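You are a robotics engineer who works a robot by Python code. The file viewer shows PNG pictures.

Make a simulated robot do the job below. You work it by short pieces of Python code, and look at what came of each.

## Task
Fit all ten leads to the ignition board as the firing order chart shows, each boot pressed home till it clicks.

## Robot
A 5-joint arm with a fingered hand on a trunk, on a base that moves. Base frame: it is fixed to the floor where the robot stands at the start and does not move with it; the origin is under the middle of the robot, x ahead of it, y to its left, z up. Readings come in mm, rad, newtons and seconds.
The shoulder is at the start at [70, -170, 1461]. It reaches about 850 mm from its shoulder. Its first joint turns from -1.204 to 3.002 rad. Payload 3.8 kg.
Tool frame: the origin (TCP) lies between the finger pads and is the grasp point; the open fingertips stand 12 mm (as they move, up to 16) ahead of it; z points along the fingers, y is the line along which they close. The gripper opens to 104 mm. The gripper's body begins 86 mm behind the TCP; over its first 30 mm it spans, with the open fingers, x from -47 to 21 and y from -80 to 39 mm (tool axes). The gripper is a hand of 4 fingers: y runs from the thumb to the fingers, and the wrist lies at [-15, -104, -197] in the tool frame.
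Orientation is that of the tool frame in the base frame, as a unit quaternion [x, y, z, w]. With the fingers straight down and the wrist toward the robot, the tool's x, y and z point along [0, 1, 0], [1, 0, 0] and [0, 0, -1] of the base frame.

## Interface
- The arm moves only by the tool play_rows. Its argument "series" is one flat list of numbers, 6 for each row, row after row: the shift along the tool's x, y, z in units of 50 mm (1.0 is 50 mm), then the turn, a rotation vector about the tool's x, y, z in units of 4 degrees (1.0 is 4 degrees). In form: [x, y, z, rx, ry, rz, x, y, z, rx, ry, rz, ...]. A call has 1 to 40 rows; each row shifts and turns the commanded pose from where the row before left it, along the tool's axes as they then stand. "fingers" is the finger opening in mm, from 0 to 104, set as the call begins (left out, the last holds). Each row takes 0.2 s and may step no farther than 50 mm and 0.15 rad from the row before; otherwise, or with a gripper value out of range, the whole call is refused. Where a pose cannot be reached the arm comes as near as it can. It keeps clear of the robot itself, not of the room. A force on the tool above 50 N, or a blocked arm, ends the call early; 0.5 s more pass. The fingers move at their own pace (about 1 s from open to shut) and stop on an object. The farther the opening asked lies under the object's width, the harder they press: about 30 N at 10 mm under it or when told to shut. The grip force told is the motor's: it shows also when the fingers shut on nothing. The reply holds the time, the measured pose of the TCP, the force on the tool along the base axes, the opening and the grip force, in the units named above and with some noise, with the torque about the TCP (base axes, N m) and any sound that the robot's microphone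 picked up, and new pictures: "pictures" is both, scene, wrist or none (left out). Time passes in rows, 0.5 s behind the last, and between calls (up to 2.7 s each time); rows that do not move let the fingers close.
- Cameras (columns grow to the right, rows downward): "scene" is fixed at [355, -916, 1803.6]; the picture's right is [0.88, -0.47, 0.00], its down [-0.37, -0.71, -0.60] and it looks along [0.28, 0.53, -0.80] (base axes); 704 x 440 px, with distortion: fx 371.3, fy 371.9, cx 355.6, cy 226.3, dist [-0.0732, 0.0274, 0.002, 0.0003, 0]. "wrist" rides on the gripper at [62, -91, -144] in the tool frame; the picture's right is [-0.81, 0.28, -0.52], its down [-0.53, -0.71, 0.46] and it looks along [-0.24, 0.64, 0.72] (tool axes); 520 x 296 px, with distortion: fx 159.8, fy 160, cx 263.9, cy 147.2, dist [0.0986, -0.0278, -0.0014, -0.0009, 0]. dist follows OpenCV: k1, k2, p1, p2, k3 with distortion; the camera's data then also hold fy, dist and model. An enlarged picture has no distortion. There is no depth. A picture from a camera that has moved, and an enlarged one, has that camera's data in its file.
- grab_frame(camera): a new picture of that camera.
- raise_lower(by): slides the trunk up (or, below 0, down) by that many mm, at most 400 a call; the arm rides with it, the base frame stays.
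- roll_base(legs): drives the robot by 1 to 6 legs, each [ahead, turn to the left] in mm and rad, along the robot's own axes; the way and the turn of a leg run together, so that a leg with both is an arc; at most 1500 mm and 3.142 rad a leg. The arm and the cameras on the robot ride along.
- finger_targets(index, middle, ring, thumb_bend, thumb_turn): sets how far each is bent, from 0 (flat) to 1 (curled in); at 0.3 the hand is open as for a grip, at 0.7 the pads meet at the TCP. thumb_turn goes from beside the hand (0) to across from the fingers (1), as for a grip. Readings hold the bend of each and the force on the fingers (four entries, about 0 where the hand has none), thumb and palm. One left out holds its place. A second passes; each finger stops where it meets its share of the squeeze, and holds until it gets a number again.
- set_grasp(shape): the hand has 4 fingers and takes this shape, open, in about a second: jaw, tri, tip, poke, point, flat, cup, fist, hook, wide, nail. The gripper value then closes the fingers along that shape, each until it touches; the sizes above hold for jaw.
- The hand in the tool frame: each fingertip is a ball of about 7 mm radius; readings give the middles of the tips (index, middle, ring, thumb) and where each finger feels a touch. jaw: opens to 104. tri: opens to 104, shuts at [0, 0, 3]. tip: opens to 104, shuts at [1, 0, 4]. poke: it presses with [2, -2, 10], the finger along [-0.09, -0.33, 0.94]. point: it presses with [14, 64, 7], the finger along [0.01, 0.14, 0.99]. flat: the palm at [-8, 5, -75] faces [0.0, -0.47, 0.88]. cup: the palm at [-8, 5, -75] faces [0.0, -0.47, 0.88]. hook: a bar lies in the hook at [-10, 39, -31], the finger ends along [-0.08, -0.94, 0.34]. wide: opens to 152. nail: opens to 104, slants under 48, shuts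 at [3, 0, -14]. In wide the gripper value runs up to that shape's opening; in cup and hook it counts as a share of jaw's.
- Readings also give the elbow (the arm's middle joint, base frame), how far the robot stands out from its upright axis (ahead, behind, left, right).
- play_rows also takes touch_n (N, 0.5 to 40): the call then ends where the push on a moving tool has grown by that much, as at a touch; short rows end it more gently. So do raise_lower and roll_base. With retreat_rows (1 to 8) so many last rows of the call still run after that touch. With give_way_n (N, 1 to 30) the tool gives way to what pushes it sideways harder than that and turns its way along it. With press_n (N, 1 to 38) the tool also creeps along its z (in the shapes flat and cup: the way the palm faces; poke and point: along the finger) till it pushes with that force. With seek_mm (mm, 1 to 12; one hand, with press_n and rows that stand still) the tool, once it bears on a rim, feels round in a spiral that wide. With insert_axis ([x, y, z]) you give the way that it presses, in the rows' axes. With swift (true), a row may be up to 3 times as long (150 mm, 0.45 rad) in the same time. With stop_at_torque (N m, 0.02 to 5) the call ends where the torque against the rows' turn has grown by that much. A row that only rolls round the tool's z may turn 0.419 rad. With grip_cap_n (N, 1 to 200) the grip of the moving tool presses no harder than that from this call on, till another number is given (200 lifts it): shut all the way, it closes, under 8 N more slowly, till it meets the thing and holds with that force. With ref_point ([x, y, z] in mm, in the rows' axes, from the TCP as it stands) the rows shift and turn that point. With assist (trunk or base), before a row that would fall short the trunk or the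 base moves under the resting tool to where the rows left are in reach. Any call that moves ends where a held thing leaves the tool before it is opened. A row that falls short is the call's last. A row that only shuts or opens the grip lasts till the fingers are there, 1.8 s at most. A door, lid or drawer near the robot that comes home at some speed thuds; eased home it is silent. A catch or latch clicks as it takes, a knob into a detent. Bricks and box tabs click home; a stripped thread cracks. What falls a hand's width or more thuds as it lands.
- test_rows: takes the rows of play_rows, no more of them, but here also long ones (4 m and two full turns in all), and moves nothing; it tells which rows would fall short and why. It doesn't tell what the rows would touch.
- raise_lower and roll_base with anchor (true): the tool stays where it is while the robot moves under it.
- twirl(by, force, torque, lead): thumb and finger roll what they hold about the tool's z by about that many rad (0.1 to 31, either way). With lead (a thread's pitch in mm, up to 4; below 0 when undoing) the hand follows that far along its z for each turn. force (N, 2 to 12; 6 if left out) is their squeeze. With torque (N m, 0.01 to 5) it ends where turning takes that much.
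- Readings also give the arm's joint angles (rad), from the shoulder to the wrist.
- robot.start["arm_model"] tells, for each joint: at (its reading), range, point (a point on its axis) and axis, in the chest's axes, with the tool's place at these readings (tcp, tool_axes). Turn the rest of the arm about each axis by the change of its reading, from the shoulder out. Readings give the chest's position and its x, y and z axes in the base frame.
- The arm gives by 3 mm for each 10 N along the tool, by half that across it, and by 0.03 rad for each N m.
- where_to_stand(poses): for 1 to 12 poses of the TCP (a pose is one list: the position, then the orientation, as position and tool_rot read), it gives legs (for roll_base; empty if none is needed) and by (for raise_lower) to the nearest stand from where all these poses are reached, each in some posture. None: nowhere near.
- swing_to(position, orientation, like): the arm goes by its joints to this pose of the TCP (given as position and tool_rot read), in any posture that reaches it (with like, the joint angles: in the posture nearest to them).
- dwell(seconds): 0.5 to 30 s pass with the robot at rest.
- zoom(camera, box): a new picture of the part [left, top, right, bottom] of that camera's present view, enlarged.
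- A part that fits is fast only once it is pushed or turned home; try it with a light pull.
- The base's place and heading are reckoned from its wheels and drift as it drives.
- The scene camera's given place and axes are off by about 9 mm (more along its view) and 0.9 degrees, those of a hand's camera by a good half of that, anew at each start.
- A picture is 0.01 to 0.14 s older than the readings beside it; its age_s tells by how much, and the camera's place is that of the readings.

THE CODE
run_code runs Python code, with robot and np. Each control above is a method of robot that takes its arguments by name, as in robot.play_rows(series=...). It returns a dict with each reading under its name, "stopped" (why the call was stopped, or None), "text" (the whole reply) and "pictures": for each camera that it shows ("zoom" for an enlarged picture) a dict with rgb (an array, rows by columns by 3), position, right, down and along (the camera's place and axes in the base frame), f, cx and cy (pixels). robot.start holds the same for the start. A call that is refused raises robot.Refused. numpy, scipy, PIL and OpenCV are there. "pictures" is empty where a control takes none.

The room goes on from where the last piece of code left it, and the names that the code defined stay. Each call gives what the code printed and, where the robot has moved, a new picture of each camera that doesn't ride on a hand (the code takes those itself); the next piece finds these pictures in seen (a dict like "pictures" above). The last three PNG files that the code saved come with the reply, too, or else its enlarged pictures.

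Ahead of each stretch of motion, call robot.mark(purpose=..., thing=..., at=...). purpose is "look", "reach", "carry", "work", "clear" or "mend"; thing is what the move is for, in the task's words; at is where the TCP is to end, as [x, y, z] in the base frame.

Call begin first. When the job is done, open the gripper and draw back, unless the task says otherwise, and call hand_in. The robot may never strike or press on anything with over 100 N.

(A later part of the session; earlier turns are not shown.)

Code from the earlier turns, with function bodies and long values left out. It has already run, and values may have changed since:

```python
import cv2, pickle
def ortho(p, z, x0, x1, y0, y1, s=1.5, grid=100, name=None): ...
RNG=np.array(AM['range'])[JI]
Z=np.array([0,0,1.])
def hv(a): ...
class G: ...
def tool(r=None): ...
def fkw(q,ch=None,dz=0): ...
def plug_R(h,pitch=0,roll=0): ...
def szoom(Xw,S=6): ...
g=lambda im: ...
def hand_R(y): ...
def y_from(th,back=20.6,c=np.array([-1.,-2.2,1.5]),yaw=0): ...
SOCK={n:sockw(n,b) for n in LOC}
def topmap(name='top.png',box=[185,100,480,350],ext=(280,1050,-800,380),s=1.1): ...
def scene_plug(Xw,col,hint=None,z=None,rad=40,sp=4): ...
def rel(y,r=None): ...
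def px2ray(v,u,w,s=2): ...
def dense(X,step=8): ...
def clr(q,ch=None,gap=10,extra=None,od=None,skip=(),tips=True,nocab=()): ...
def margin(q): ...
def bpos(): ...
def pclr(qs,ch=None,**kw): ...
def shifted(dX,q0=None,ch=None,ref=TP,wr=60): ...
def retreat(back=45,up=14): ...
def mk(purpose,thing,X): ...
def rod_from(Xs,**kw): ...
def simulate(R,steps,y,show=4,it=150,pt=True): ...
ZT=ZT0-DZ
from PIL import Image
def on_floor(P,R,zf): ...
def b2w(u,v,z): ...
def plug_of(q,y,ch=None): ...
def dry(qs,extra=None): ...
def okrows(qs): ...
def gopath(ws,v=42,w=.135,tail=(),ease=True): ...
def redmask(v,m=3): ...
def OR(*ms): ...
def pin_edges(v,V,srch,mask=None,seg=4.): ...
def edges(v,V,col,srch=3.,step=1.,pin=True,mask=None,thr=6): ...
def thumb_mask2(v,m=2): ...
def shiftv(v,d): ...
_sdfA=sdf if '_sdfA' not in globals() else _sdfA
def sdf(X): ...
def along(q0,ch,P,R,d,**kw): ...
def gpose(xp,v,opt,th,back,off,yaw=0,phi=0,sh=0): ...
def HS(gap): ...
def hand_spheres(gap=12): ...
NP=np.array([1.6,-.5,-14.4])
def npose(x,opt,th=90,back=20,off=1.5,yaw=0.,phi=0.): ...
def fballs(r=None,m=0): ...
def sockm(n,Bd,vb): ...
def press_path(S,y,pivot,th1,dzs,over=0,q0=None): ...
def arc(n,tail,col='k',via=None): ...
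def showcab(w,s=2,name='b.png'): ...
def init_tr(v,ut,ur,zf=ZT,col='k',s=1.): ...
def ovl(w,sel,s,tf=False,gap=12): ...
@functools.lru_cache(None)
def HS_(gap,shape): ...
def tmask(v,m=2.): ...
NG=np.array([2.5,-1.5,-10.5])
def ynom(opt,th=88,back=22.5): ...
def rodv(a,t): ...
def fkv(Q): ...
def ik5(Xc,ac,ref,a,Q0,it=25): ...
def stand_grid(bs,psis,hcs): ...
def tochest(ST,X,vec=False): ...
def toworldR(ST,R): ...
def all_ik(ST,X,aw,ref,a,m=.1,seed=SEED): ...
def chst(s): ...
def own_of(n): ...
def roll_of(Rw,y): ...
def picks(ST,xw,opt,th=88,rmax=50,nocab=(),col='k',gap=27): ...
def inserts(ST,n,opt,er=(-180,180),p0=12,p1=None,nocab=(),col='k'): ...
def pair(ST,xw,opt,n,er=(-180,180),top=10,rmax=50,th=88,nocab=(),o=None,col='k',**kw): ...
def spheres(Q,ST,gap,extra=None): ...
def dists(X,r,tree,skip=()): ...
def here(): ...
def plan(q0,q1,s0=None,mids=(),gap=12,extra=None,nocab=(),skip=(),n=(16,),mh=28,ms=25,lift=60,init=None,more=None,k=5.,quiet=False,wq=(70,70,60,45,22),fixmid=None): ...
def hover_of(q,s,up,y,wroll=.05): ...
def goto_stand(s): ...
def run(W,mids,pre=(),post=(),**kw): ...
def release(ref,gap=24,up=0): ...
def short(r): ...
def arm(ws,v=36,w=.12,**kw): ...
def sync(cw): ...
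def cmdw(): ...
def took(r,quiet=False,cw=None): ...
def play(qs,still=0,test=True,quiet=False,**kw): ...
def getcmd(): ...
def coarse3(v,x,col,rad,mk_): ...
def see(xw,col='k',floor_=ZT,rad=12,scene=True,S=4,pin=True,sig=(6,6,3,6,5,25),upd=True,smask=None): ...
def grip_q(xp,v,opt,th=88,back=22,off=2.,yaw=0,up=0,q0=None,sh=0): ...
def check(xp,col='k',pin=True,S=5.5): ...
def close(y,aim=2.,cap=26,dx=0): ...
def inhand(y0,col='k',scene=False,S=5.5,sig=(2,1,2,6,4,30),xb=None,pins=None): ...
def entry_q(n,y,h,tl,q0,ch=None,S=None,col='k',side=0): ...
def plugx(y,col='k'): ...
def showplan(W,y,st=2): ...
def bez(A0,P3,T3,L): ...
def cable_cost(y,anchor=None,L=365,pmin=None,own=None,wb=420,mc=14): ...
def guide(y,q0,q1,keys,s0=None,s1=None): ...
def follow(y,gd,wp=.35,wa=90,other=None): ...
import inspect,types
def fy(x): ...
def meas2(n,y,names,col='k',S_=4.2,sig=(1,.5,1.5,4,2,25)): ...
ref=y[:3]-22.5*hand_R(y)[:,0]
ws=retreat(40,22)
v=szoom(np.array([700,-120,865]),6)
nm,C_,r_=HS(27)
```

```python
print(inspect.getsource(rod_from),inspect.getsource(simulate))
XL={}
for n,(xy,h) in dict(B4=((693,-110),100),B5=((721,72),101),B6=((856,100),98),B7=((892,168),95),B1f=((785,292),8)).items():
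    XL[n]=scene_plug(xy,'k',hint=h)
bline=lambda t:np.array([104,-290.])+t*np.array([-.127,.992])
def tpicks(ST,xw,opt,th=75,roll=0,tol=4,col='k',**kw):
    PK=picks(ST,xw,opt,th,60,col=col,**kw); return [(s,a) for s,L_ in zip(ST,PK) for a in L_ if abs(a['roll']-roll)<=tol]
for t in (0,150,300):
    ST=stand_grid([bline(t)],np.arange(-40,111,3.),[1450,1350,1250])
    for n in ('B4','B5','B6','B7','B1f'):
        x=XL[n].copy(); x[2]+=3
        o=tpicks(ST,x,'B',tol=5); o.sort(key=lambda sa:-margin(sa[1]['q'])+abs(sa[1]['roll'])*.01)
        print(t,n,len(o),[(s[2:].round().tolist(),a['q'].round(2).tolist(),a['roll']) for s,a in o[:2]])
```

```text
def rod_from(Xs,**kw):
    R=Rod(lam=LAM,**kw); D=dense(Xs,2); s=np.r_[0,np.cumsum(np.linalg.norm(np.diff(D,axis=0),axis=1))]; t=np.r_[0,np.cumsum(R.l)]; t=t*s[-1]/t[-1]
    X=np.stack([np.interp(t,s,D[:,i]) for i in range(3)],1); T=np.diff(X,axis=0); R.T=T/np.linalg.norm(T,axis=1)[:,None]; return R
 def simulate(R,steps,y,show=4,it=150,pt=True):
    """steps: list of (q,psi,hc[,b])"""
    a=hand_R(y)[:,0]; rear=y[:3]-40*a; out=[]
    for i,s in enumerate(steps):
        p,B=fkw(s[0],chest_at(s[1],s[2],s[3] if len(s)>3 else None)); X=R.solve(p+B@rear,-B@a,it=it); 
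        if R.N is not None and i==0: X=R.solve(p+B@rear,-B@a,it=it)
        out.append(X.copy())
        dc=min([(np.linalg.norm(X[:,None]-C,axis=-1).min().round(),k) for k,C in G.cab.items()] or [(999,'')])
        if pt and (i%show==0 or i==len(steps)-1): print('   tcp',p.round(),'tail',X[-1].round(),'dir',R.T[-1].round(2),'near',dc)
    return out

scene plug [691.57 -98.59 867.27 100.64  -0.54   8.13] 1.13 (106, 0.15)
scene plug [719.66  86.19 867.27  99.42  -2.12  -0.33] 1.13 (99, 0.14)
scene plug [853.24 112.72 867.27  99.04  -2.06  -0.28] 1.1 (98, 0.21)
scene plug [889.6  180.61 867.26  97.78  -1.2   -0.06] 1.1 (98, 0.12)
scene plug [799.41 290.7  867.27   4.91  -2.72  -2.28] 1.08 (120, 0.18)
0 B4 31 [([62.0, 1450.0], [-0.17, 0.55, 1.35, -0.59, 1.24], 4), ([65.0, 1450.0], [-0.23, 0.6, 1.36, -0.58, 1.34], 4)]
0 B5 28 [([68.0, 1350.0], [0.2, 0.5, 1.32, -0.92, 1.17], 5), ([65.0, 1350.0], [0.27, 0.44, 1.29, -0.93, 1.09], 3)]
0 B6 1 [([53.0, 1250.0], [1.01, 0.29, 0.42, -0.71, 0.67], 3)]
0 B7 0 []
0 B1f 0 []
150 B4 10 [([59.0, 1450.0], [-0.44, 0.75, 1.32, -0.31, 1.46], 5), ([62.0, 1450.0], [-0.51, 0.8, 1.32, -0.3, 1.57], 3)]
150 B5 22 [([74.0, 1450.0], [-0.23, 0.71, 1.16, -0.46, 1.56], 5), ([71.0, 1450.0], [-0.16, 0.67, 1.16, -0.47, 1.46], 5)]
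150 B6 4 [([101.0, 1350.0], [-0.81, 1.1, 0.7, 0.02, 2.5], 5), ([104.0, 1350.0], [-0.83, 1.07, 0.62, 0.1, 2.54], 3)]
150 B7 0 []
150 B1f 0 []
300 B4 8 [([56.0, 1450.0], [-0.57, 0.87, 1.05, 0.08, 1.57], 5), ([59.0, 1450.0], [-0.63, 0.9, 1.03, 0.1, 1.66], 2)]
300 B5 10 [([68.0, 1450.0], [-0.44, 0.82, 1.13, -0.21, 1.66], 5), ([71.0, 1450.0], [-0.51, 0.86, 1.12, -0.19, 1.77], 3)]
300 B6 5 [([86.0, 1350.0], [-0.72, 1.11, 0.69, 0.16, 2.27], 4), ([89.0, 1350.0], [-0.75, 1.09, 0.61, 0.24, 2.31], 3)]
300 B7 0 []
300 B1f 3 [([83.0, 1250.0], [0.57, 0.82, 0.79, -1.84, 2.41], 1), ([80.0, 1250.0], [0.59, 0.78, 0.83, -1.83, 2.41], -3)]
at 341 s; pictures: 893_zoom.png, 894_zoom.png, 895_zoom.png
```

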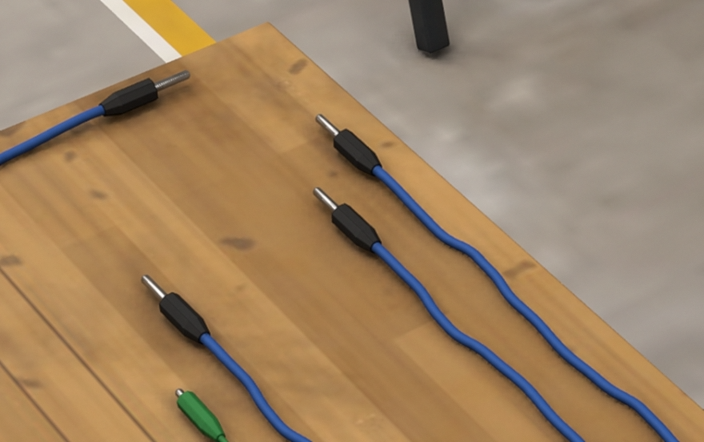

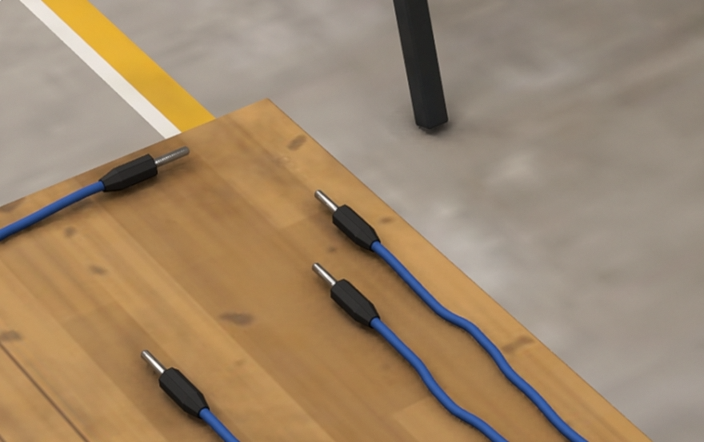

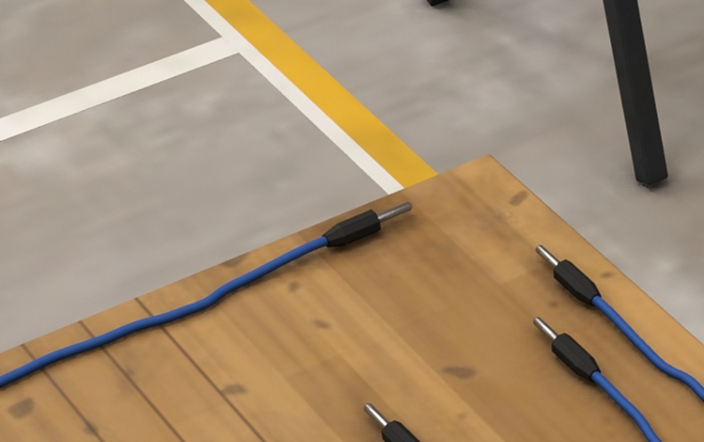

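```python
x=XL['B4'].copy(); x[2]+=3
ST=stand_grid([bpos()],np.arange(37,72,3.),[1449,1400])
PK=picks(ST,x,'B',76,60); IN=inserts(ST,'T4','B',p0=18,p1=22)
for s,P_,I in zip(ST,PK,IN): print(s[2:].round(),[(a['q'].round(2).tolist(),a['roll'],a['hard'][0],a['soft'][0]) for a in P_],'|',[(b['e'],b['q'].round(2).tolist(),b['hard'],b['soft'][0]) for b in I])
xt=np.array([515,-235,880,104,42,0.])
o=pair(stand_grid([bpos()],np.arange(10,80,3.),[1500,1449,1400]),xt,'B','c4',top=6,p0=18,p1=22)
```

```text
[  37. 1449.] [([0.23, 0.12, 1.13, -0.63, 0.56], 3, 3.3, 18.2)] | [(29, [-0.78, 0.93, 1.15, 1.08, -0.69], (9.2, 'idx2', 'cap'), 29.5)]
[  37. 1400.] [([0.18, 0.13, 1.36, -0.8, 0.56], 4, 2.5, 17.9)] | [(42, [-0.87, 1.11, 1.17, 1.24, -0.69], (9.2, 'idx2', 'cap'), 26.7)]
[  40. 1449.] [([0.19, 0.17, 1.17, -0.63, 0.62], 4, 2.8, 18.0)] | [(33, [-0.8, 0.93, 1.07, 1.18, -0.71], (9.2, 'idx2', 'cap'), 28.9)]
[  40. 1400.] [([0.14, 0.19, 1.4, -0.79, 0.64], 5, 1.9, 17.7)] | [(46, [-0.9, 1.1, 1.1, 1.33, -0.71], (9.2, 'idx2', 'cap'), 26.0)]
[  43. 1449.] [([0.14, 0.22, 1.21, -0.63, 0.69], 4, 2.5, 17.9)] | [(36, [-0.81, 0.92, 0.99, 1.27, -0.72], (9.2, 'idx2', 'cap'), 28.3)]
[  43. 1400.] [([0.1, 0.25, 1.43, -0.78, 0.71], 6, 1.4, 17.6)] | [(49, [-0.92, 1.08, 1.03, 1.41, -0.73], (9.2, 'idx2', 'cap'), 25.4)]
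[  46. 1449.] [([0.1, 0.27, 1.24, -0.63, 0.77], 4, 2.3, 17.9)] | [(38, [-0.82, 0.9, 0.91, 1.35, -0.74], (9.2, 'idx2', 'cap'), 27.8)]
[  46. 1400.] [([0.05, 0.3, 1.46, -0.77, 0.79], 6, 1.2, 17.4)] | [(51, [-0.94, 1.06, 0.96, 1.48, -0.76], (9.2, 'idx2', 'cap'), 24.9)]
[  49. 1449.] [([0.06, 0.32, 1.27, -0.62, 0.85], 5, 2.3, 17.8)] | [(41, [-0.83, 0.88, 0.82, 1.43, -0.75], (9.2, 'idx2', 'cap'), 27.4)]
[  49. 1400.] [([0.0, 0.36, 1.48, -0.77, 0.88], 6, 1.0, 17.3)] | [(53, [-0.95, 1.03, 0.89, 1.55, -0.78], (9.2, 'idx2', 'cap'), 24.3)]
[  52. 1449.] [([0.01, 0.37, 1.29, -0.62, 0.93], 5, 2.2, 17.8)] | [(42, [-0.83, 0.86, 0.74, 1.51, -0.77], (9.2, 'idx2', 'cap'), 27.0)]
[  52. 1400.] [([-0.05, 0.42, 1.51, -0.76, 0.97], 6, 1.0, 17.2)] | [(55, [-0.96, 1.0, 0.82, 1.61, -0.8], (9.2, 'idx2', 'cap'), 23.8)]
[  55. 1449.] [([-0.04, 0.43, 1.32, -0.62, 1.02], 4, 2.3, 17.9)] | [(44, [-0.82, 0.83, 0.64, 1.59, -0.78], (9.2, 'idx2', 'cap'), 26.8)]
[  55. 1400.] [([-0.1, 0.49, 1.53, -0.76, 1.07], 6, 1.0, 17.3)] | [(56, [-0.96, 0.96, 0.74, 1.67, -0.82], (9.2, 'idx2', 'cap'), 23.5)]
[  58. 1449.] [([-0.09, 0.48, 1.34, -0.62, 1.11], 4, 2.4, 17.9)] | [(45, [-0.8, 0.79, 0.52, 1.67, -0.79], (9.2, 'idx2', 'cap'), 26.7)]
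[  58. 1400.] [([-0.16, 0.55, 1.55, -0.75, 1.17], 6, 1.2, 17.4)] | [(57, [-0.95, 0.92, 0.65, 1.74, -0.83], (9.2, 'idx2', 'cap'), 23.3)]
[  61. 1449.] [([-0.15, 0.53, 1.35, -0.62, 1.2], 4, 2.6, 18.0)] | [(45, [-0.77, 0.75, 0.39, 1.75, -0.79], (9.2, 'idx2', 'cap'), 26.7)]
[  61. 1400.] [([-0.22, 0.61, 1.56, -0.75, 1.28], 6, 1.4, 17.6)] | []
[  64. 1449.] [([-0.2, 0.58, 1.36, -0.61, 1.3], 4, 2.9, 18.0)] | []
[  64. 1400.] [([-0.28, 0.67, 1.57, -0.74, 1.39], 5, 1.7, 17.7)] | []
[  67. 1449.] [([-0.26, 0.63, 1.37, -0.6, 1.4], 3, 3.2, 18.1)] | []
[  67. 1400.] [([-0.36, 0.74, 1.58, -0.73, 1.51], 5, 2.0, 17.8)] | []
[  70. 1449.] [([-0.33, 0.68, 1.38, -0.59, 1.5], 2, 3.6, 18.3)] | []
[  70. 1400.] [([-0.43, 0.8, 1.59, -0.72, 1.63], 4, 2.5, 17.9)] | []
8.1 [ 104. -291.   79. 1500.] | pick [-0.4   0.46  1.55 -1.71  1.14] roll -26 (1.6, 'idx1', 'plate') (54.7, 'ring4', '1') | e -110 [-0.91  0.52  1.17 -1.44  1.48] (-0.4, 'cam', 'cap') (62.1, 'palm2', '8')
8.1 [ 104. -291.   10. 1500.] | pick [-0.2  -0.28  0.98  0.66 -1.  ] roll 44 (-4.7, 'th1', 'plate') (91.6, 'idx1', '1') | e -23 [-0.46  0.57  1.24  0.51 -0.8 ] (12.0, 'idx1', 'bankR') (115.4, 'idx2', '8')
8.4 [ 104. -291.   16. 1449.] | pick [-0.34 -0.26  1.3   0.54 -0.96] roll 48 (-6.5, 'th1', 'plate') (94.4, 'idx1', '1') | e -4 [-0.64  0.81  1.27  0.75 -0.68] (12.0, 'idx1', 'bankR') (129.9, 'idx2', '8')
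8.4 [ 104. -291.   13. 1500.] | pick [-0.2  -0.24  0.94  0.74 -0.95] roll 47 (-6.2, 'th1', 'plate') (94.0, 'idx1', '1') | e -18 [-0.49  0.61  1.19  0.61 -0.77] (12.0, 'idx1', 'bankR') (118.8, 'idx2', '8')
9.8 [ 104. -291.   19. 1400.] | pick [-0.44 -0.27  1.56  0.41 -0.96] roll 50 (-9.6, 'cam', 'table') (95.2, 'idx1', '1') | e 14 [-0.77  1.02  1.24  1.02 -0.64] (12.0, 'idx2', 'bankR') (126.0, 'th1', '8')
10.9 [ 104. -291.   76. 1500.] | pick [-0.34  0.45  1.51 -1.74  1.07] roll -29 (-0.1, 'idx1', 'plate') (51.8, 'palm', '1') | e -112 [-0.88  0.55  1.19 -1.48  1.46] (-5.3, 'cam', 'cap') (60.1, 'palm2', '8')
at 341 s; pictures: none, as the robot has not moved
```

```python
def tail_at(n,az,d=300,pt=42): return np.r_[SOCK[n][:2]+d*hv(az)[:2],ZT+22,az,pt,0.]
ST=stand_grid([bpos()],np.arange(-8,83,10.),[1449])
for az in (45,60,75,90,105,120,-75,-90):
    xt=tail_at('T4',az); out=[]
    for opt in 'BA':
        PK=picks(ST,xt,opt,80,60,nocab=('1',)); out.append(' '.join('%d:%d/%d'%(s[2],a['roll'],a['hard'][0]) for s,P_ in zip(ST,PK) for a in P_))
    print(az,xt[:2].round(),'B',out[0],'| A',out[1])
for hc in (1449,1380):
  ST=stand_grid([bpos()],np.arange(-38,83,10.),[hc]); print('hc',hc)
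  for n in 'T2 C T7 T5 T3 T6 c1 c3 c5 c7 c2 c4 c6 coil coilS mod'.split():
    IN=inserts(ST,n,'B',p0=18,p1=22,nocab=('1','8')); print('  ',n,' '.join('%d:e%d/%d'%(s[2],b['e'],b['hard'][0]) for s,I in zip(ST,IN) for b in I))
```

```text
45 [ 799. -315.] B 72:8/29 82:24/21 | A 
60 [ 737. -267.] B 62:-10/26 72:6/21 82:19/14 | A 62:58/-5
75 [ 664. -237.] B 52:-35/5 62:-16/13 72:-2/18 82:9/13 | A 52:35/0 62:51/-6
90 [ 587. -227.] B 12:59/-12 62:-26/3 72:-12/10 82:-3/14 | A 72:53/-8
105 [ 509. -237.] B 22:50/-6 72:-25/4 82:-16/9 | A 72:40/-1 82:49/-5
120 [ 437. -267.] B 22:28/-7 32:47/-17 72:-40/-4 82:-31/1 | A 82:33/-16
-75 [ 664. -817.] B  | A 
-90 [ 587. -827.] B  | A 
hc 1449
   T2 2:e-37/9 12:e-27/9 22:e-11/9 32:e13/-2 42:e33/-14 52:e46/-11 62:e53/-11 72:e55/-11
   C -8:e-46/9 2:e-37/9 12:e-25/9 22:e-4/9 32:e20/9 42:e36/1 52:e47/-4 62:e52/-6
   T7 2:e-37/9 12:e-26/9 22:e-9/9 32:e16/9 42:e36/9 52:e49/9 62:e57/9 72:e61/8
   T5 2:e-37/9 12:e-24/9 22:e-4/9 32:e21/9 42:e38/9 52:e50/9
   T3 -8:e-47/9 2:e-36/9 12:e-20/9 22:e5/9 32:e25/9 42:e38/9 52:e46/9 62:e50/9
   T6 -8:e-48/9 2:e-37/9 12:e-21/9 22:e3/9 32:e25/9 42:e40/9 52:e49/9 72:e57/9
   c1 22:e-21/12 32:e-4/12 42:e15/12
   c3 22:e-18/12 32:e-1/12 42:e19/12 52:e38/-5
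   c5 12:e-28/-2 22:e-17/-3 32:e-2/10 42:e18/-5 52:e38/-7 62:e53/-33 72:e63/-33 82:e70/-33
   c7 12:e-26/-5 22:e-17/-5 32:e-5/3 42:e13/-5 52:e34/-33 62:e49/-33 72:e59/-33 82:e64/-27
   c2 -28:e-67/12 -18:e-57/12 -8:e-43/12 2:e-22/12 12:e-3/12 22:e11/12 32:e20/12 42:e24/12 62:e-119/-5
   c4 -28:e-65/12 -18:e-57/12 -8:e-47/12 2:e-32/12 12:e-11/12 22:e6/12 32:e17/12 42:e22/12 62:e-114/-13
   c6 -28:e-62/-5 -18:e-56/-5 -8:e-49/-5 2:e-39/-5 12:e-22/-2 22:e-2/12 32:e11/12 42:e17/12 52:e-133/-33 62:e-111/-33
   coil 2:e-39/12 12:e-21/13 22:e-2/13 32:e17/13
   coilS -8:e-50/12 2:e-35/12 12:e-16/12 22:e4/12 32:e21/12
   mod -18:e-59/12 -8:e-46/12 2:e-28/12 12:e-7/12 22:e11/12 32:e24/12 62:e42/12
hc 1380
   T2 2:e-37/9 12:e-26/9 22:e-1/4 32:e34/-15 42:e53/-11 52:e65/-11
   C -8:e-46/9 2:e-37/9 12:e-21/9 22:e17/9 32:e42/-1 42:e57/-7
   T7 2:e-37/9 12:e-25/9 22:e5/9 32:e39/9 42:e58/9
   T5 2:e-38/9 12:e-21/9 22:e18/9 32:e46/9
   T3 -8:e-47/9 2:e-35/9 12:e-8/9 22:e28/9 32:e47/9
   T6 2:e-36/9 12:e-13/9 22:e27/9 32:e49/9
   c1 
   c3 22:e-19/12 32:e7/12 42:e42/-5
   c5 22:e-16/-3 32:e4/-3 42:e39/-7 52:e61/-33
   c7 12:e-26/-5 22:e-17/-5 32:e-2/11 42:e29/-33 52:e54/-33 62:e68/-18 72:e77/0 82:e81/8
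   c2 -28:e-67/12 -18:e-56/12 -8:e-36/12 2:e-4/12 12:e18/12 22:e30/12
   c4 -28:e-65/12 -18:e-57/12 -8:e-46/12 2:e-22/12 12:e7/12 22:e24/12 32:e34/12 42:e39/12
   c6 -28:e-61/-5 -18:e-56/-5 -8:e-49/-5 2:e-37/-4 12:e-8/2 22:e14/12 32:e27/12 42:e33/12 52:e-107/-33
   coil 2:e-40/12 12:e-13/13
   coilS 2:e-32/12 12:e2/12
   mod -18:e-60/12 -8:e-44/12 2:e-15/12 12:e16/12
at 341 s; pictures: none, as the robot has not moved
```

```python
def pick_q(xw,opt,th,s,back=22.,off=2.,q0=None,roll=None,col='k'):
    c=NP+[0,0,off]; yy=y_from(th if opt=='A' else -th,back,c=c); L_=all_ik(np.array([s]),xw[:3],plug_R(*xw[3:5])[:,0],yy[:3],hand_R(yy)[:,0])[0]; up=plug_R(*xw[3:5])
    ro=[np.degrees(np.arctan2(-Rw[:,2]@up[:,1],-Rw[:,2]@up[:,2])) for q,Rw in L_]; i=int(np.argmin(np.abs(ro))); return L_[i][0],yy,ro[i]
def simpath(X0,Q,ST,y,col='k',show=3,sub=2,own=None):
    R=rod_from(X0,**(dict(L=215,pin=10,r=2,rb=5.6,mp=150) if col=='g' else {})); a=hand_R(y)[:,0]; rear=y[:3]-40*a; out=[]
    t=np.arange(0,len(Q)-1+1e-9,1/sub); Qi=np.stack([np.interp(t,np.arange(len(Q)),c) for c in Q.T],1); Si=np.stack([np.interp(t,np.arange(len(Q)),c) for c in ST.T],1)
    Xh,r,nm,p,B=spheres(Qi,Si,10); big=[i for i,n_ in enumerate(nm) if n_[:2] not in('id','th') or n_[-1] in '23']
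    for i in range(len(t)):
        X=R.solve(p[i]+B[i]@rear,-B[i]@a,it=150); out.append(X.copy())
        dc=min([(int(np.linalg.norm(dense(X,8)[:,None]-C,axis=-1).min()),k_) for k_,C in G.cab.items() if k_!=own] or [(999,'')]); dh=(np.linalg.norm(X[2:,None]-Xh[i,big],axis=-1)-r[big]).min(0); ch_=sdf(X)['chart'].min()
        if i%(show*sub)==0 or i==len(t)-1 or dc[0]<12: print('%4.1f'%t[i],'plug',plug_of(Qi[i],y,chst(Si[i]))[:5].round(),'tail',X[-1].round(),'pitch %.0f'%np.degrees(np.arcsin(-R.T[-1][2])),'cab',dc,'hand %.0f %s'%(dh.min(),nm[big[dh.argmin()]]),'chart %.0f'%ch_)
    G.rod=R; return out
def plpath():
    return G.pl['Q'][G.pl['idx']][np.argsort(G.pl['idx']+np.r_[np.zeros(len(G.pl['Q'])),np.linspace(.1,.9,len(G.pl['idx'])-len(G.pl['Q']))],kind='stable')],G.pl['ST'][np.argsort(G.pl['idx']+np.r_[np.zeros(len(G.pl['Q'])),np.linspace(.1,.9,len(G.pl['idx'])-len(G.pl['Q']))],kind='stable')]
s0=here(); qg,yg,ro=pick_q(XL['B4'],'B',76,s0); print(qg,ro)
yn=ynom('B',78)
qe,e=entry_q('T4',yn,24,-8,[-0.83,0.86,0.74,1.51,-0.77]); print(qe,e,clr(qe))
qu=hover_of(qg,s0,30,yg)
keys=[([690,-100,1010],100,22),([670,-90,1170],108,40),([600,-90,1270],135,42),([535,-200,1250],195,45),([535,-340,1150],240,58),([570,-470,1050],255,76)]
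gd=guide(yn,qu,qe,keys); W=plan(qu,qe,n=(26,),extra=plugx(yn),more=follow(yn,gd,wp=.8,wa=120),lift=0)
X0=np.array([[699,-138,866],[715,-250,872],[735,-380,864],[748,-460,864],[739,-492,867],[716,-556,867.]])
Q,ST=plpath(); Q=np.vstack([qg,Q]); ST=np.vstack([ST[0],ST]); out=simpath(X0,Q,ST,yn,show=2); print(Q.round(2)[::3])
```

```text
[ 0.02  0.37  1.28 -0.62  0.92] 4.2212151693731075
[-0.94  1.    0.81  1.64 -0.81] 55.840646983636304 ((28.4, 'th0', 'boot T8'), (19.2, 'th0', '8'))
cost 70976 hard 33 plug @25 soft -18 wrist @20 top 1288 len 991
 0.0 plug [690. -97. 866. 101.  -3.] tail [ 779. -561.  868.] pitch -1 cab (51, '1') hand 24 ring2 chart 0
 2.0 plug [697. -99. 928. 109.  -1.] tail [ 775. -556.  868.] pitch -1 cab (81, '1') hand 27 ring2 chart 0
 4.0 plug [700. -84. 995. 133.  17.] tail [ 773. -497.  862.] pitch 13 cab (144, '1') hand 30 ring2 chart 0
 6.0 plug [ 692.  -73. 1074.  129.   47.] tail [ 793. -392.  862.] pitch 48 cab (146, '1') hand 27 ring1 chart 5
 8.0 plug [ 672.  -76. 1158.  110.   46.] tail [ 758. -283.  868.] pitch 78 cab (106, '1') hand 22 ring1 chart 118
10.0 plug [ 638.  -84. 1225.  118.   41.] tail [ 733. -261.  920.] pitch 84 cab (91, '1') hand 20 flange chart 144
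12.0 plug [ 596. -101. 1263.  138.   43.] tail [ 745. -237.  960.] pitch 84 cab (107, '1') hand 21 ring1 chart 168
14.0 plug [ 560. -140. 1265.  167.   47.] tail [ 757. -185.  970.] pitch 83 cab (129, '1') hand 25 ring1 chart 216
16.0 plug [ 539. -199. 1247. -163.   47.] tail [ 733. -139.  952.] pitch 83 cab (116, '1') hand 29 ring1 chart 265
18.0 plug [ 528. -260. 1205. -150.   48.] tail [ 704. -157.  912.] pitch 83 cab (67, '1') hand 30 ring1 chart 252
20.0 plug [ 506. -326. 1133. -167.   55.] tail [ 722. -277.  862.] pitch 80 cab (60, '1') hand 29 ring1 chart 129
22.0 plug [ 508. -392. 1068.  156.   70.] tail [ 738. -312.  862.] pitch 65 cab (43, '1') hand 30 ring1 chart 78
24.0 plug [ 545. -450. 1040.  168.   80.] tail [ 740. -312.  862.] pitch 69 cab (59, '1') hand 33 ring2 chart 75
26.0 plug [ 568. -505. 1011. -143.   83.] tail [ 741. -311.  862.] pitch 71 cab (43, '8') hand 32 ring2 chart 82
27.0 plug [ 589. -524.  996. -124.   82.] tail [ 742. -310.  862.] pitch 73 cab (18, '8') hand 30 ring2 chart 85
[[ 0.02  0.37  1.28 -0.62  0.92]
 [-0.12  0.5   1.56 -0.41  0.69]
 [-0.17  0.6   1.49  0.54 -0.18]
 [-0.11  0.7   1.45  1.12 -0.31]
 [-0.12  0.88  1.59  1.28  0.03]
 [-0.3   1.2   1.65  1.44  0.36]
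 [-0.67  1.48  1.58  1.66  0.14]
 [-1.01  1.18  1.41  1.69 -0.61]
 [-1.04  1.1   1.09  1.7  -0.82]
 [-0.94  1.    0.81  1.64 -0.81]]
at 341 s; pictures: none, as the robot has not moved
```

```python
qe,e=entry_q('T4',yn,24,-6,qe); print(qe,e,clr(qe))
keys=[([690,-100,1000],102,22),([672,-110,1110],120,42),([630,-220,1140],170,52),([590,-380,1130],205,62),([578,-495,1085],225,76)]
gd=guide(yn,qu,qe,keys); W=plan(qu,qe,n=(24,),extra=plugx(yn),more=follow(yn,gd,wp=.45,wa=45),lift=0,ms=30)
X0=np.array([[699,-138,866],[712,-250,872],[724,-370,864],[732,-450,864],[735,-492,867],[730,-556,867.]])
Q,ST=plpath(); Q=np.vstack([qg,Q]); ST=np.vstack([ST[0],ST]); out=simpath(X0,Q,ST,yn,show=2); print(Q.round(2)[::3])
R_=G.rod; X=R_.solve(SOCK['T4']+[0,0,40],Z); X=R_.solve(SOCK['T4']+[0,0,40],Z); print(X[-1].round(),X[-3].round(),[(k_,np.linalg.norm(dense(X,5)[:,None]-C,axis=-1).min().round()) for k_,C in G.cab.items()])
```

```text
[-0.91  0.98  0.77  1.67 -0.83] 54.98948158429523 ((29.8, 'th0', 'boot T8'), (21.2, 'th0', '8'))
cost 262009 hard -3 cam @14 soft -21 flange @5 top 1089 len 792
 0.0 plug [690. -97. 866. 101.  -3.] tail [ 779. -561.  868.] pitch -1 cab (51, '1') hand 24 ring2 chart 0
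 2.0 plug [692. -95. 918. 111.   0.] tail [ 774. -552.  868.] pitch -1 cab (78, '1') hand 27 ring2 chart 0
 4.0 plug [701. -89. 952. 128.  11.] tail [ 767. -527.  864.] pitch 5 cab (124, '1') hand 29 ring2 chart 0
 6.0 plug [ 710. -141.  974.  138.    3.] tail [ 756. -528.  867.] pitch -0 cab (122, '1') hand 28 ring2 chart 0
 8.0 plug [ 713. -175. 1000.  143.    0.] tail [ 755. -534.  867.] pitch 0 cab (127, '1') hand 28 ring2 chart 0
10.0 plug [ 717. -173.  996.  142.    1.] tail [ 755. -536.  866.] pitch 0 cab (129, '1') hand 28 ring2 chart 0
12.0 plug [ 723. -181.  955.  136.    2.] tail [ 756. -564.  868.] pitch -2 cab (115, '1') hand 28 ring2 chart 0
14.0 plug [ 706. -254.  909.  145.   34.] tail [ 764. -620.  865.] pitch 2 cab (101, '1') hand 29 ring2 chart 0
16.0 plug [ 622. -369.  943.  -71.   72.] tail [ 771. -623.  862.] pitch 45 cab (7, '1') hand 26 ring1 chart 0
17.5 plug [ 562. -392. 1004.    2.   81.] tail [ 746. -610.  862.] pitch 53 cab (6, '8') hand 21 ring1 chart 17
18.0 plug [ 550. -403. 1023.   42.   83.] tail [ 737. -608.  862.] pitch 57 cab (4, '8') hand 21 ring1 chart 25
18.5 plug [ 546. -416. 1036.   82.   84.] tail [ 736. -607.  862.] pitch 62 cab (3, '8') hand 22 ring1 chart 25
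19.0 plug [ 542. -430. 1050.  113.   81.] tail [ 736. -607.  862.] pitch 65 cab (5, '8') hand 22 ring1 chart 25
20.0 plug [ 546. -462. 1064.  143.   79.] tail [ 736. -608.  862.] pitch 75 cab (19, '8') hand 24 ring1 chart 25
22.0 plug [ 566. -520. 1058. -178.   80.] tail [ 738. -608.  862.] pitch 80 cab (34, '8') hand 28 ring1 chart 23
24.0 plug [ 582. -529. 1021. -148.   83.] tail [ 740. -609.  862.] pitch 68 cab (13, '8') hand 30 ring1 chart 22
24.5 plug [ 585. -527. 1008. -137.   84.] tail [ 741. -609.  862.] pitch 64 cab (8, '8') hand 31 ring2 chart 21
25.0 plug [ 588. -525.  996. -125.   84.] tail [ 741. -609.  862.] pitch 59 cab (5, '8') hand 31 ring2 chart 21
[[ 0.02  0.37  1.28 -0.62  0.92]
 [-0.09  0.46  1.49 -0.4   0.65]
 [-0.12  0.58  1.06  0.68  0.65]
 [-0.03  0.61  0.77  1.13  0.69]
 [-0.11  0.61  0.92  0.77  0.71]
 [-0.61  0.88  1.38  0.41 -0.36]
 [-1.02  1.07  1.25  1.47 -1.07]
 [-1.02  1.11  0.9   1.92 -0.79]
 [-0.95  1.02  0.76  1.77 -0.8 ]]
[ 743. -610.  861.] [ 758. -603.  914.] [('1', np.float64(65.0)), ('8', np.float64(23.0))]
at 341 s; pictures: none, as the robot has not moved
```

```python
def gplan(y,q0,q1,keys,n=(24,),mids=(),wp=.45,wa=45,other=None,col='k',s0=None,held=True,**kw):
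    s0=here() if s0 is None else s0; gd=guide(y,q0,q1,keys,s0,mids[-1] if len(mids) else None); ex=plugx(y,col) if held else None
    k1={k_:v_ for k_,v_ in kw.items() if k_ not in('mh','ms')}
    plan(q0,q1,s0,mids,n=n,extra=ex,more=follow(y,gd,wp=max(wp,.9),wa=wa),lift=0,mh=-999,ms=-999,quiet=True,**k1)
    return plan(q0,q1,s0,mids,n=n,extra=ex,more=follow(y,gd,wp=wp,wa=wa,other=other),lift=0,init=G.pl['Q'],**kw)
W=gplan(yn,qu,qe,keys,ms=30)
Q,ST=plpath(); Q=np.vstack([qg,Q]); ST=np.vstack([ST[0],ST]); out=simpath(X0,Q,ST,yn,show=2); print(Q.round(2)[::3])
def settle(n):
    R_=G.rod
    for dz in (35,25,15,5,0): X=R_.solve(SOCK[n]+[0,0,40+dz],Z)
    print('tail',X[-1].round(),'rear',X[-4].round(),'top',X[:,2].max().round(),[(k_,np.linalg.norm(dense(X,5)[:,None]-C,axis=-1).min().round()) for k_,C in G.cab.items()]); return X
X=settle('T4')
```

```text
cost 23554 hard 39 plug @23 soft 16 flange @21 top 1159 len 756
 0.0 plug [690. -97. 866. 101.  -3.] tail [ 779. -561.  868.] pitch -1 cab (51, '1') hand 24 ring2 chart 0
 2.0 plug [ 692. -101.  924.  110.   -1.] tail [ 776. -558.  868.] pitch -1 cab (76, '1') hand 27 ring2 chart 0
 4.0 plug [693. -95. 981. 127.  11.] tail [ 770. -524.  862.] pitch 9 cab (124, '1') hand 29 ring2 chart 0
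 6.0 plug [ 689.  -95. 1036.  140.   29.] tail [ 783. -464.  862.] pitch 27 cab (153, '1') hand 30 ring1 chart 0
 8.0 plug [ 679. -105. 1085.  146.   44.] tail [ 805. -396.  862.] pitch 49 cab (165, '1') hand 29 ring1 chart 1
10.0 plug [ 662. -135. 1120.  154.   51.] tail [ 824. -332.  862.] pitch 67 cab (175, '1') hand 28 ring1 chart 61
12.0 plug [ 642. -184. 1138.  170.   53.] tail [ 840. -273.  863.] pitch 78 cab (185, '1') hand 29 ring1 chart 117
14.0 plug [ 624. -245. 1142. -174.   56.] tail [ 830. -230.  866.] pitch 82 cab (168, '1') hand 31 ring1 chart 161
16.0 plug [ 614. -308. 1141. -159.   58.] tail [ 805. -236.  868.] pitch 83 cab (141, '1') hand 32 ring1 chart 156
18.0 plug [ 608. -371. 1139. -146.   52.] tail [ 789. -245.  862.] pitch 80 cab (121, '1') hand 33 ring1 chart 143
20.0 plug [ 593. -436. 1128. -145.   34.] tail [ 791. -244.  862.] pitch 71 cab (102, '1') hand 31 ring2 chart 115
22.0 plug [ 547. -495. 1068. -167.   54.] tail [ 780. -278.  862.] pitch 50 cab (56, '1') hand 33 ring2 chart 69
24.0 plug [ 566. -521. 1017. -166.   80.] tail [ 775. -307.  862.] pitch 55 cab (30, '8') hand 33 ring2 chart 59
25.0 plug [ 588. -525.  996. -125.   84.] tail [ 775. -307.  862.] pitch 62 cab (18, '8') hand 31 ring2 chart 71
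[[ 0.02  0.37  1.28 -0.62  0.92]
 [-0.13  0.5   1.57 -0.48  0.73]
 [-0.24  0.67  1.67  0.02  0.28]
 [-0.33  0.89  1.6   0.61  0.07]
 [-0.44  1.15  1.48  1.12  0.13]
 [-0.64  1.35  1.32  1.53 -0.01]
 [-0.9   1.5   1.14  1.81 -0.1 ]
 [-1.04  1.36  0.98  1.89  0.06]
 [-0.97  1.01  0.82  1.76 -0.75]]
tail [ 778. -304.  862.] rear [ 755. -331.  919.] top 1064.0 [('1', np.float64(26.0)), ('8', np.float64(11.0))]
at 341 s; pictures: none, as the robot has not moved
```

```python
X0=np.array([[699,-138,866],[712,-250,872],[720,-370,864],[726,-450,864],[730,-492,867],[730,-556,867.]])
keys=[([692,-95,960],96,5),([695,-100,1060],95,20),([675,-125,1115],105,36),([610,-185,1125],132,45),([555,-280,1125],165,50),([548,-390,1120],198,56),([570,-490,1080],225,72)]
W=gplan(yn,qu,qe,keys,n=(28,),wp=.6,wa=130,ms=28)
Q,ST=plpath(); Q=np.vstack([qg,Q]); ST=np.vstack([ST[0],ST]); out=simpath(X0,Q,ST,yn,show=2); print(Q.round(2)[::2]); X=settle('T4')
```

```text
cost 55265 hard 36 plug @27 soft -6 flange @23 top 1158 len 808
 0.0 plug [690. -97. 866. 101.  -3.] tail [ 779. -561.  868.] pitch -1 cab (51, '1') hand 24 ring2 chart 0
 2.0 plug [ 692. -100.  922.   98.    1.] tail [ 779. -558.  868.] pitch -1 cab (62, '1') hand 27 ring2 chart 0
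 4.0 plug [695. -99. 980.  95.   8.] tail [ 776. -541.  862.] pitch 9 cab (76, '1') hand 28 ring2 chart 0
 6.0 plug [ 697. -108. 1036.   96.   14.] tail [ 771. -523.  862.] pitch 20 cab (83, '1') hand 29 ring2 chart 0
 8.0 plug [ 697. -117. 1081.  105.   18.] tail [ 767. -498.  862.] pitch 34 cab (105, '1') hand 31 ring2 chart 0
10.0 plug [ 686. -111. 1099.  126.   29.] tail [ 773. -444.  862.] pitch 44 cab (137, '1') hand 32 ring2 chart 0
12.0 plug [ 654. -102. 1092.  151.   45.] tail [ 799. -369.  862.] pitch 52 cab (155, '1') hand 31 ring1 chart 28
14.0 plug [ 605. -146. 1103.  157.   53.] tail [ 804. -341.  862.] pitch 62 cab (136, '1') hand 28 ring1 chart 55
16.0 plug [ 561. -218. 1122.  165.   52.] tail [ 796. -325.  862.] pitch 70 cab (111, '1') hand 27 ring1 chart 72
18.0 plug [ 541. -282. 1132.  179.   51.] tail [ 784. -316.  862.] pitch 73 cab (98, '1') hand 27 ring1 chart 83
20.0 plug [ 557. -335. 1139. -165.   57.] tail [ 761. -295.  864.] pitch 82 cab (100, '1') hand 30 ring1 chart 106
22.0 plug [ 576. -386. 1130. -154.   61.] tail [ 759. -294.  863.] pitch 82 cab (100, '1') hand 32 ring1 chart 105
24.0 plug [ 565. -456. 1095. -160.   57.] tail [ 774. -304.  862.] pitch 71 cab (90, '1') hand 32 ring2 chart 71
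26.0 plug [ 553. -506. 1048. -174.   75.] tail [ 770. -324.  862.] pitch 59 cab (52, '8') hand 34 ring2 chart 50
28.0 plug [ 575. -525. 1014. -144.   83.] tail [ 770. -324.  862.] pitch 64 cab (28, '8') hand 32 ring2 chart 57
29.0 plug [ 588. -525.  996. -125.   84.] tail [ 771. -323.  862.] pitch 68 cab (18, '8') hand 31 ring2 chart 64
[[ 0.02  0.37  1.28 -0.62  0.92]
 [-0.01  0.42  1.53 -0.91  0.96]
 [ 0.08  0.44  1.69 -1.29  0.91]
 [ 0.14  0.48  1.83 -1.54  0.83]
 [ 0.08  0.56  1.99 -1.51  0.69]
 [-0.13  0.69  2.1  -1.04  0.45]
 [-0.37  0.87  1.95 -0.12  0.16]
 [-0.49  0.97  1.67  0.82 -0.05]
 [-0.58  1.06  1.52  1.35 -0.07]
 [-0.7   1.18  1.42  1.63 -0.07]
 [-0.85  1.37  1.32  1.78 -0.21]
 [-0.99  1.46  1.18  1.87 -0.38]
 [-1.04  1.3   1.02  1.9  -0.37]
 [-1.03  1.09  0.89  1.85 -0.7 ]
 [-0.97  1.02  0.81  1.73 -0.81]]
tail [ 774. -319.  862.] rear [ 754. -342.  922.] top 1068.0 [('1', np.float64(31.0)), ('8', np.float64(10.0))]
at 341 s; pictures: none, as the robot has not moved
```

```python
qh=hover_of(qg,s0,32,yg); print(qh,clr(qh,gap=27))
W=plan(G.q,qh,n=(20,),gap=27,lift=130,ms=30); Q,ST=plpath(); print(G.pl['p'][::2].round(),Q[::2].round(2))
assert G.pl['hard']>15 and G.pl['soft']>12
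mk('reach','blue lead for tower 4',fkw(qg)[0])
run(W,(),fingers=27)
xp,v=see(XL['B4'])
Image.fromarray(cv2.resize(g(v['rgb']),None,fx=2.4,fy=2.4,interpolation=cv2.INTER_CUBIC)).save('b.png')
```

```text
[-0.04  0.41  1.43 -0.7   0.97] ((27.5, 'th1', 'table'), (27.5, 'th1', '1'))
cost 54802 hard 16 ring2 @15 soft -11 flange @16 top 1018 len 691
[[ 594. -532.  997.]
 [ 562. -493. 1003.]
 [ 530. -455. 1009.]
 [ 502. -416. 1015.]
 [ 481. -377. 1018.]
 [ 472. -340. 1014.]
 [ 489. -303.  998.]
 [ 563. -271.  964.]
 [ 712. -239.  921.]
 [ 754. -178.  919.]
 [ 696. -127.  886.]] [[-0.82  0.89  0.63  1.7  -0.77]
 [-0.9   0.89  0.84  1.66 -0.79]
 [-0.97  0.9   1.05  1.59 -0.78]
 [-1.02  0.89  1.23  1.5  -0.74]
 [-1.03  0.87  1.39  1.38 -0.64]
 [-1.02  0.86  1.51  1.23 -0.45]
 [-0.94  0.87  1.57  1.03 -0.04]
 [-0.75  0.87  1.51  0.67  0.92]
 [-0.4   0.72  1.38 -0.06  2.11]
 [-0.08  0.57  1.45 -0.74  1.42]
 [-0.04  0.41  1.43 -0.7   0.97]]
Traceback (most recent call last):
  File "code272", line 3, in <module>
    assert G.pl['hard']>15 and G.pl['soft']>12
           ^^^^^^^^^^^^^^^^^^^^^^^^^^^^^^^^^^^
AssertionError
at 341 s; pictures: none, as the robot has not moved
```

```python
keys=[([560,-490,1075],220,70),([590,-370,1115],195,55),([640,-220,1100],160,42),([680,-115,1010],125,20)]
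W=gplan(yn,G.q,qh,keys,n=(22,),held=False,gap=27,ms=28,wp=.3,wa=15); Q,ST=plpath(); print(np.c_[G.pl['p'].round(),Q.round(2)][::2])
assert G.pl['hard']>15 and G.pl['soft']>14
mk('reach','blue lead for tower 4',fkw(qg)[0])
run(W,(),fingers=27)
xp,v=see(XL['B4'])
Image.fromarray(cv2.resize(g(v['rgb']),None,fx=2.4,fy=2.4,interpolation=cv2.INTER_CUBIC)).save('b.png')
```

```text
cost 14662 hard 45 th0 @1 soft 11 flange @4 top 1135 len 672
[[ 594.   -532.    997.     -0.82    0.89    0.63    1.7    -0.77]
 [ 562.   -514.   1038.     -0.95    0.99    0.79    1.82   -0.58]
 [ 555.   -479.   1084.     -1.03    1.18    0.94    1.89   -0.14]
 [ 592.   -412.   1130.     -1.01    1.47    1.07    1.83    0.44]
 [ 616.   -345.   1134.     -0.89    1.52    1.19    1.65    0.44]
 [ 636.   -283.   1123.     -0.75    1.44    1.32    1.39    0.37]
 [ 656.   -228.   1105.     -0.62    1.3     1.44    1.07    0.39]
 [ 675.   -184.   1080.     -0.52    1.11    1.55    0.69    0.48]
 [ 691.   -154.   1046.     -0.42    0.9     1.63    0.3     0.59]
 [ 700.   -137.    999.     -0.31    0.69    1.64   -0.06    0.71]
 [ 702.   -129.    943.     -0.19    0.53    1.58   -0.38    0.84]
 [ 696.   -127.    886.     -0.04    0.41    1.43   -0.7     0.97]]
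Traceback (most recent call last):
  File "code273", line 3, in <module>
    assert G.pl['hard']>15 and G.pl['soft']>14
           ^^^^^^^^^^^^^^^^^^^^^^^^^^^^^^^^^^^
AssertionError
at 341 s; pictures: none, as the robot has not moved
```

```python
mk('reach','blue lead for tower 4',fkw(qg)[0])
run(W,(),fingers=27)
xp,v=see(XL['B4'])
Image.fromarray(cv2.resize(g(v['rgb']),None,fx=2.4,fy=2.4,interpolation=cv2.INTER_CUBIC)).save('b.png')
```

```text
t 349.2 stop None pos [ 688.5 -125.7  885. ] F [-0.2, -0.3, -0.7] M [0.01, -0.01, 0.02] gap 27.0 grip 0.1 hc 1448.8 psi 52.5 
fit [684.33 -99.79 868.49 101.54  -0.18   2.73] sd [0.1 0.1 0.2 0.3 0.4 0.8] shift [] [120] 0.12
fit [684.35 -99.78 868.48 101.43  -0.09   2.82] sd [0.1 0.1 0.2 0.3 0.4 0.8] shift [-0.32  0.41  0.02] [120, 61] 0.14
moved [ 0.4 -1.5  1.2  0.4  0.5 -5.3]
at 349 s; pictures: scene, a.png, b.png
```

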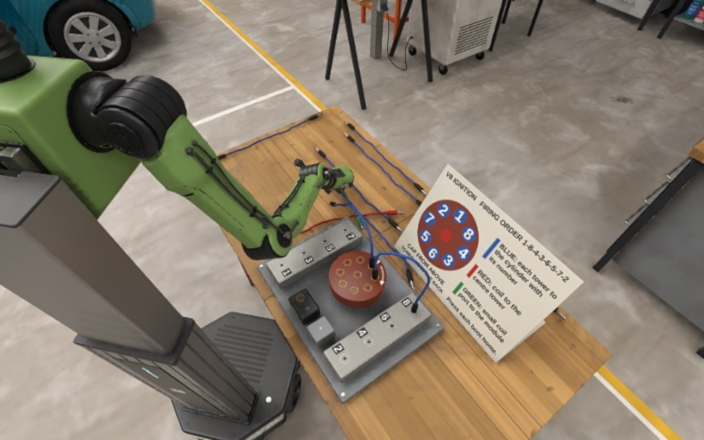

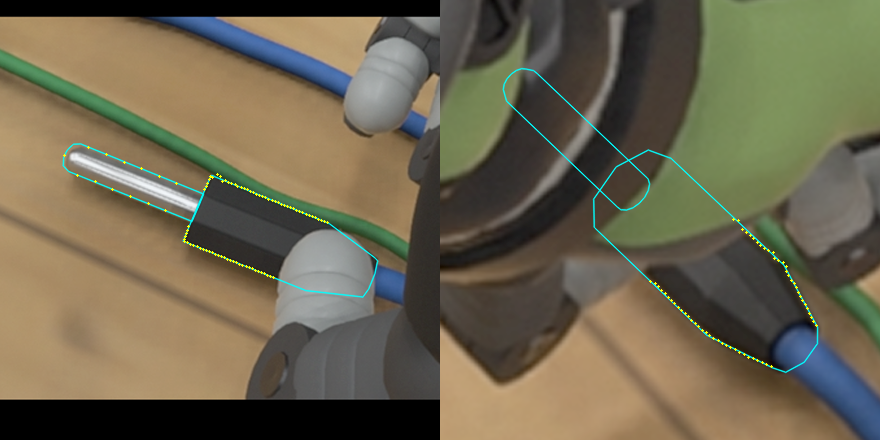

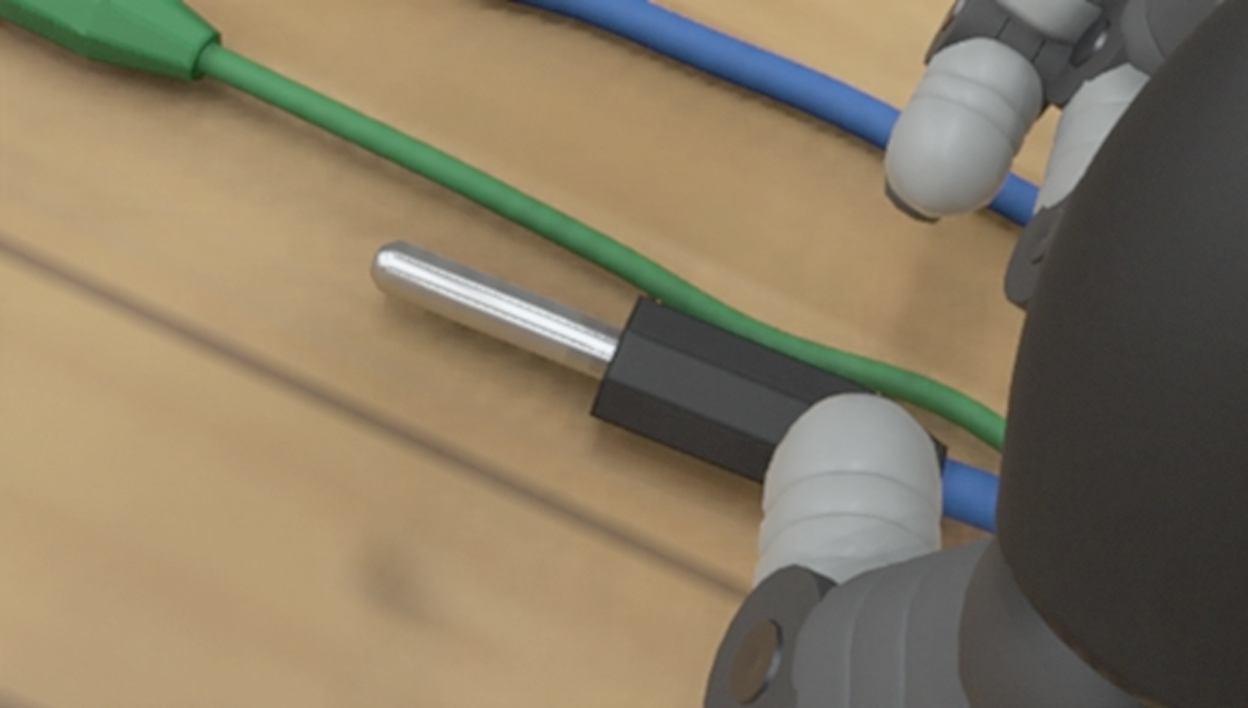

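```python
A_=plug_R(*xp[3:5])
for uv in ((650,275),(780,343),(900,383),(990,430)):
    d=px2ray(v,uv[0],uv[1],2.4); d=d[1] if isinstance(d,tuple) else d; X=v['position']+d*((xp[2]-4.9-v['position'][2])/d[2]); print((A_.T@(X-xp[:3])).round(1))
qg=grip_q(xp,v,'B',th=76,back=21.5,off=3.3); qm=grip_q(xp,v,'B',th=76,back=21.5,off=3.3,up=12)
r=arm([qm,qg],v=14,still=1)
x,y=check(xp); p,R=tool(); print([(p+R@np.array(t)).round(1) for t in G.last['fingertips']],x)
```

```text
[ -0.1 -16.1  -4.9]
[-18.4 -14.   -4.9]
[-34.5 -15.3  -4.8]
[-47.3 -13.8  -4.8]
t 350.7 stop None pos [ 687.8 -120.9  859.8] F [1.1, -0.5, 0.7] M [-0.02, 0.0, 0.02] gap 27.0 grip 0.1 hc 1448.8 psi 52.5 
fit [ 684.09 -101.57  867.    100.93    1.58   -0.96] sd [0.2 0.1 0.3 0.3 0.4 0.8] shift [] [130] 0.2
[ 22.45   0.59  -4.81 -74.35   0.36   0.  ]
   index back 21.1 boot outward by 4.1 side 20.4
   middle back 41.9 boot outward by 33.3 side -4.6
   thumb back 22.9 boot outward by 4.8 side -21.0
[array([ 707.1, -117.5,  876.3]), array([ 684.2, -142.5,  903.9]), array([ 685.2, -160.1,  907.4]), array([ 666.9, -127.3,  873.6])] [ 684.09 -101.57  867.    100.93    1.58   -0.96]
at 351 s; pictures: scene, c.png
```

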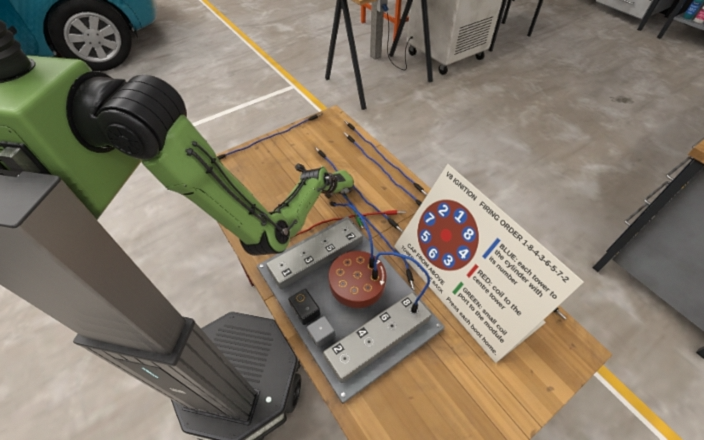

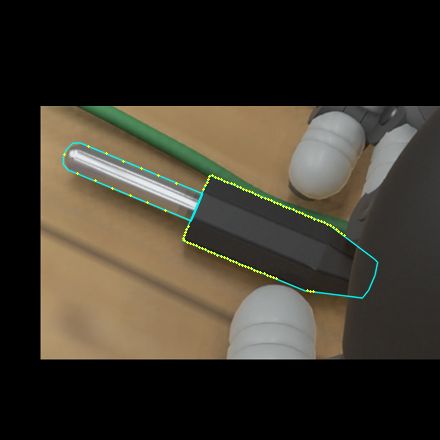

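```python
close(y,aim=3.0)
mk('carry','blue lead to tower 4',fkw(qe)[0])
y[2]-=2.5
qu=shifted(np.array([0,0,24.]),ref=NG); r=arm([qu],v=10)
y=inhand(y); rel(y); print(G.last['finger forces'])
v=G.v; Image.fromarray(cv2.resize(g(v['rgb']),None,fx=2.4,fy=2.4,interpolation=cv2.INTER_CUBIC)).save('b.png')
```

```text
t 352.2 stop None pos [ 689.2 -121.6  857.1] F [0.2, 0.9, 0.2] M [-0.01, 0.02, -0.01] gap 9.6 grip 26.2 hc 1448.8 psi 52.5 {'mean force': [0.23, -0.32, 0.0], 'touch': [[3.3, 6.4, -9.5], None, None, [2.8, -7.4, -11.5]]}
   [20.2, 0.0, 0.0, 0.0, 20.5, 0.0] [[4.4, 10.9, -13.7], [-9.0, -3.7, -52.3], [-25.4, -6.6, -59.2], [3.1, -12.8, -16.0]] [[3.3, 6.4, -9.5], None, None, [2.8, -7.4, -11.5]]
t 353.5 stop None pos [ 690.3 -121.6  882.1] F [-0.4, -0.4, -0.2] M [0.02, 0.01, -0.03] gap 8.6 grip 26.0 hc 1448.8 psi 52.5 {'touch': [[1.6, 6.3, -11.1], None, None, [2.6, -9.4, -10.5]]}
in hand [ 22.63  -0.42  -6.34 -74.01   2.55  -2.98] [] [126] 0.37
   index back 20.2 boot outward by 0.8 side 11.6
   middle back 44.8 boot outward by 41.8 side 0.6
   thumb back 21.8 boot outward by 2.5 side -11.5
[21.9, 0.1, 0.0, 0.1, 22.1, 0.0]
at 354 s; pictures: scene, a.png, b.png
```

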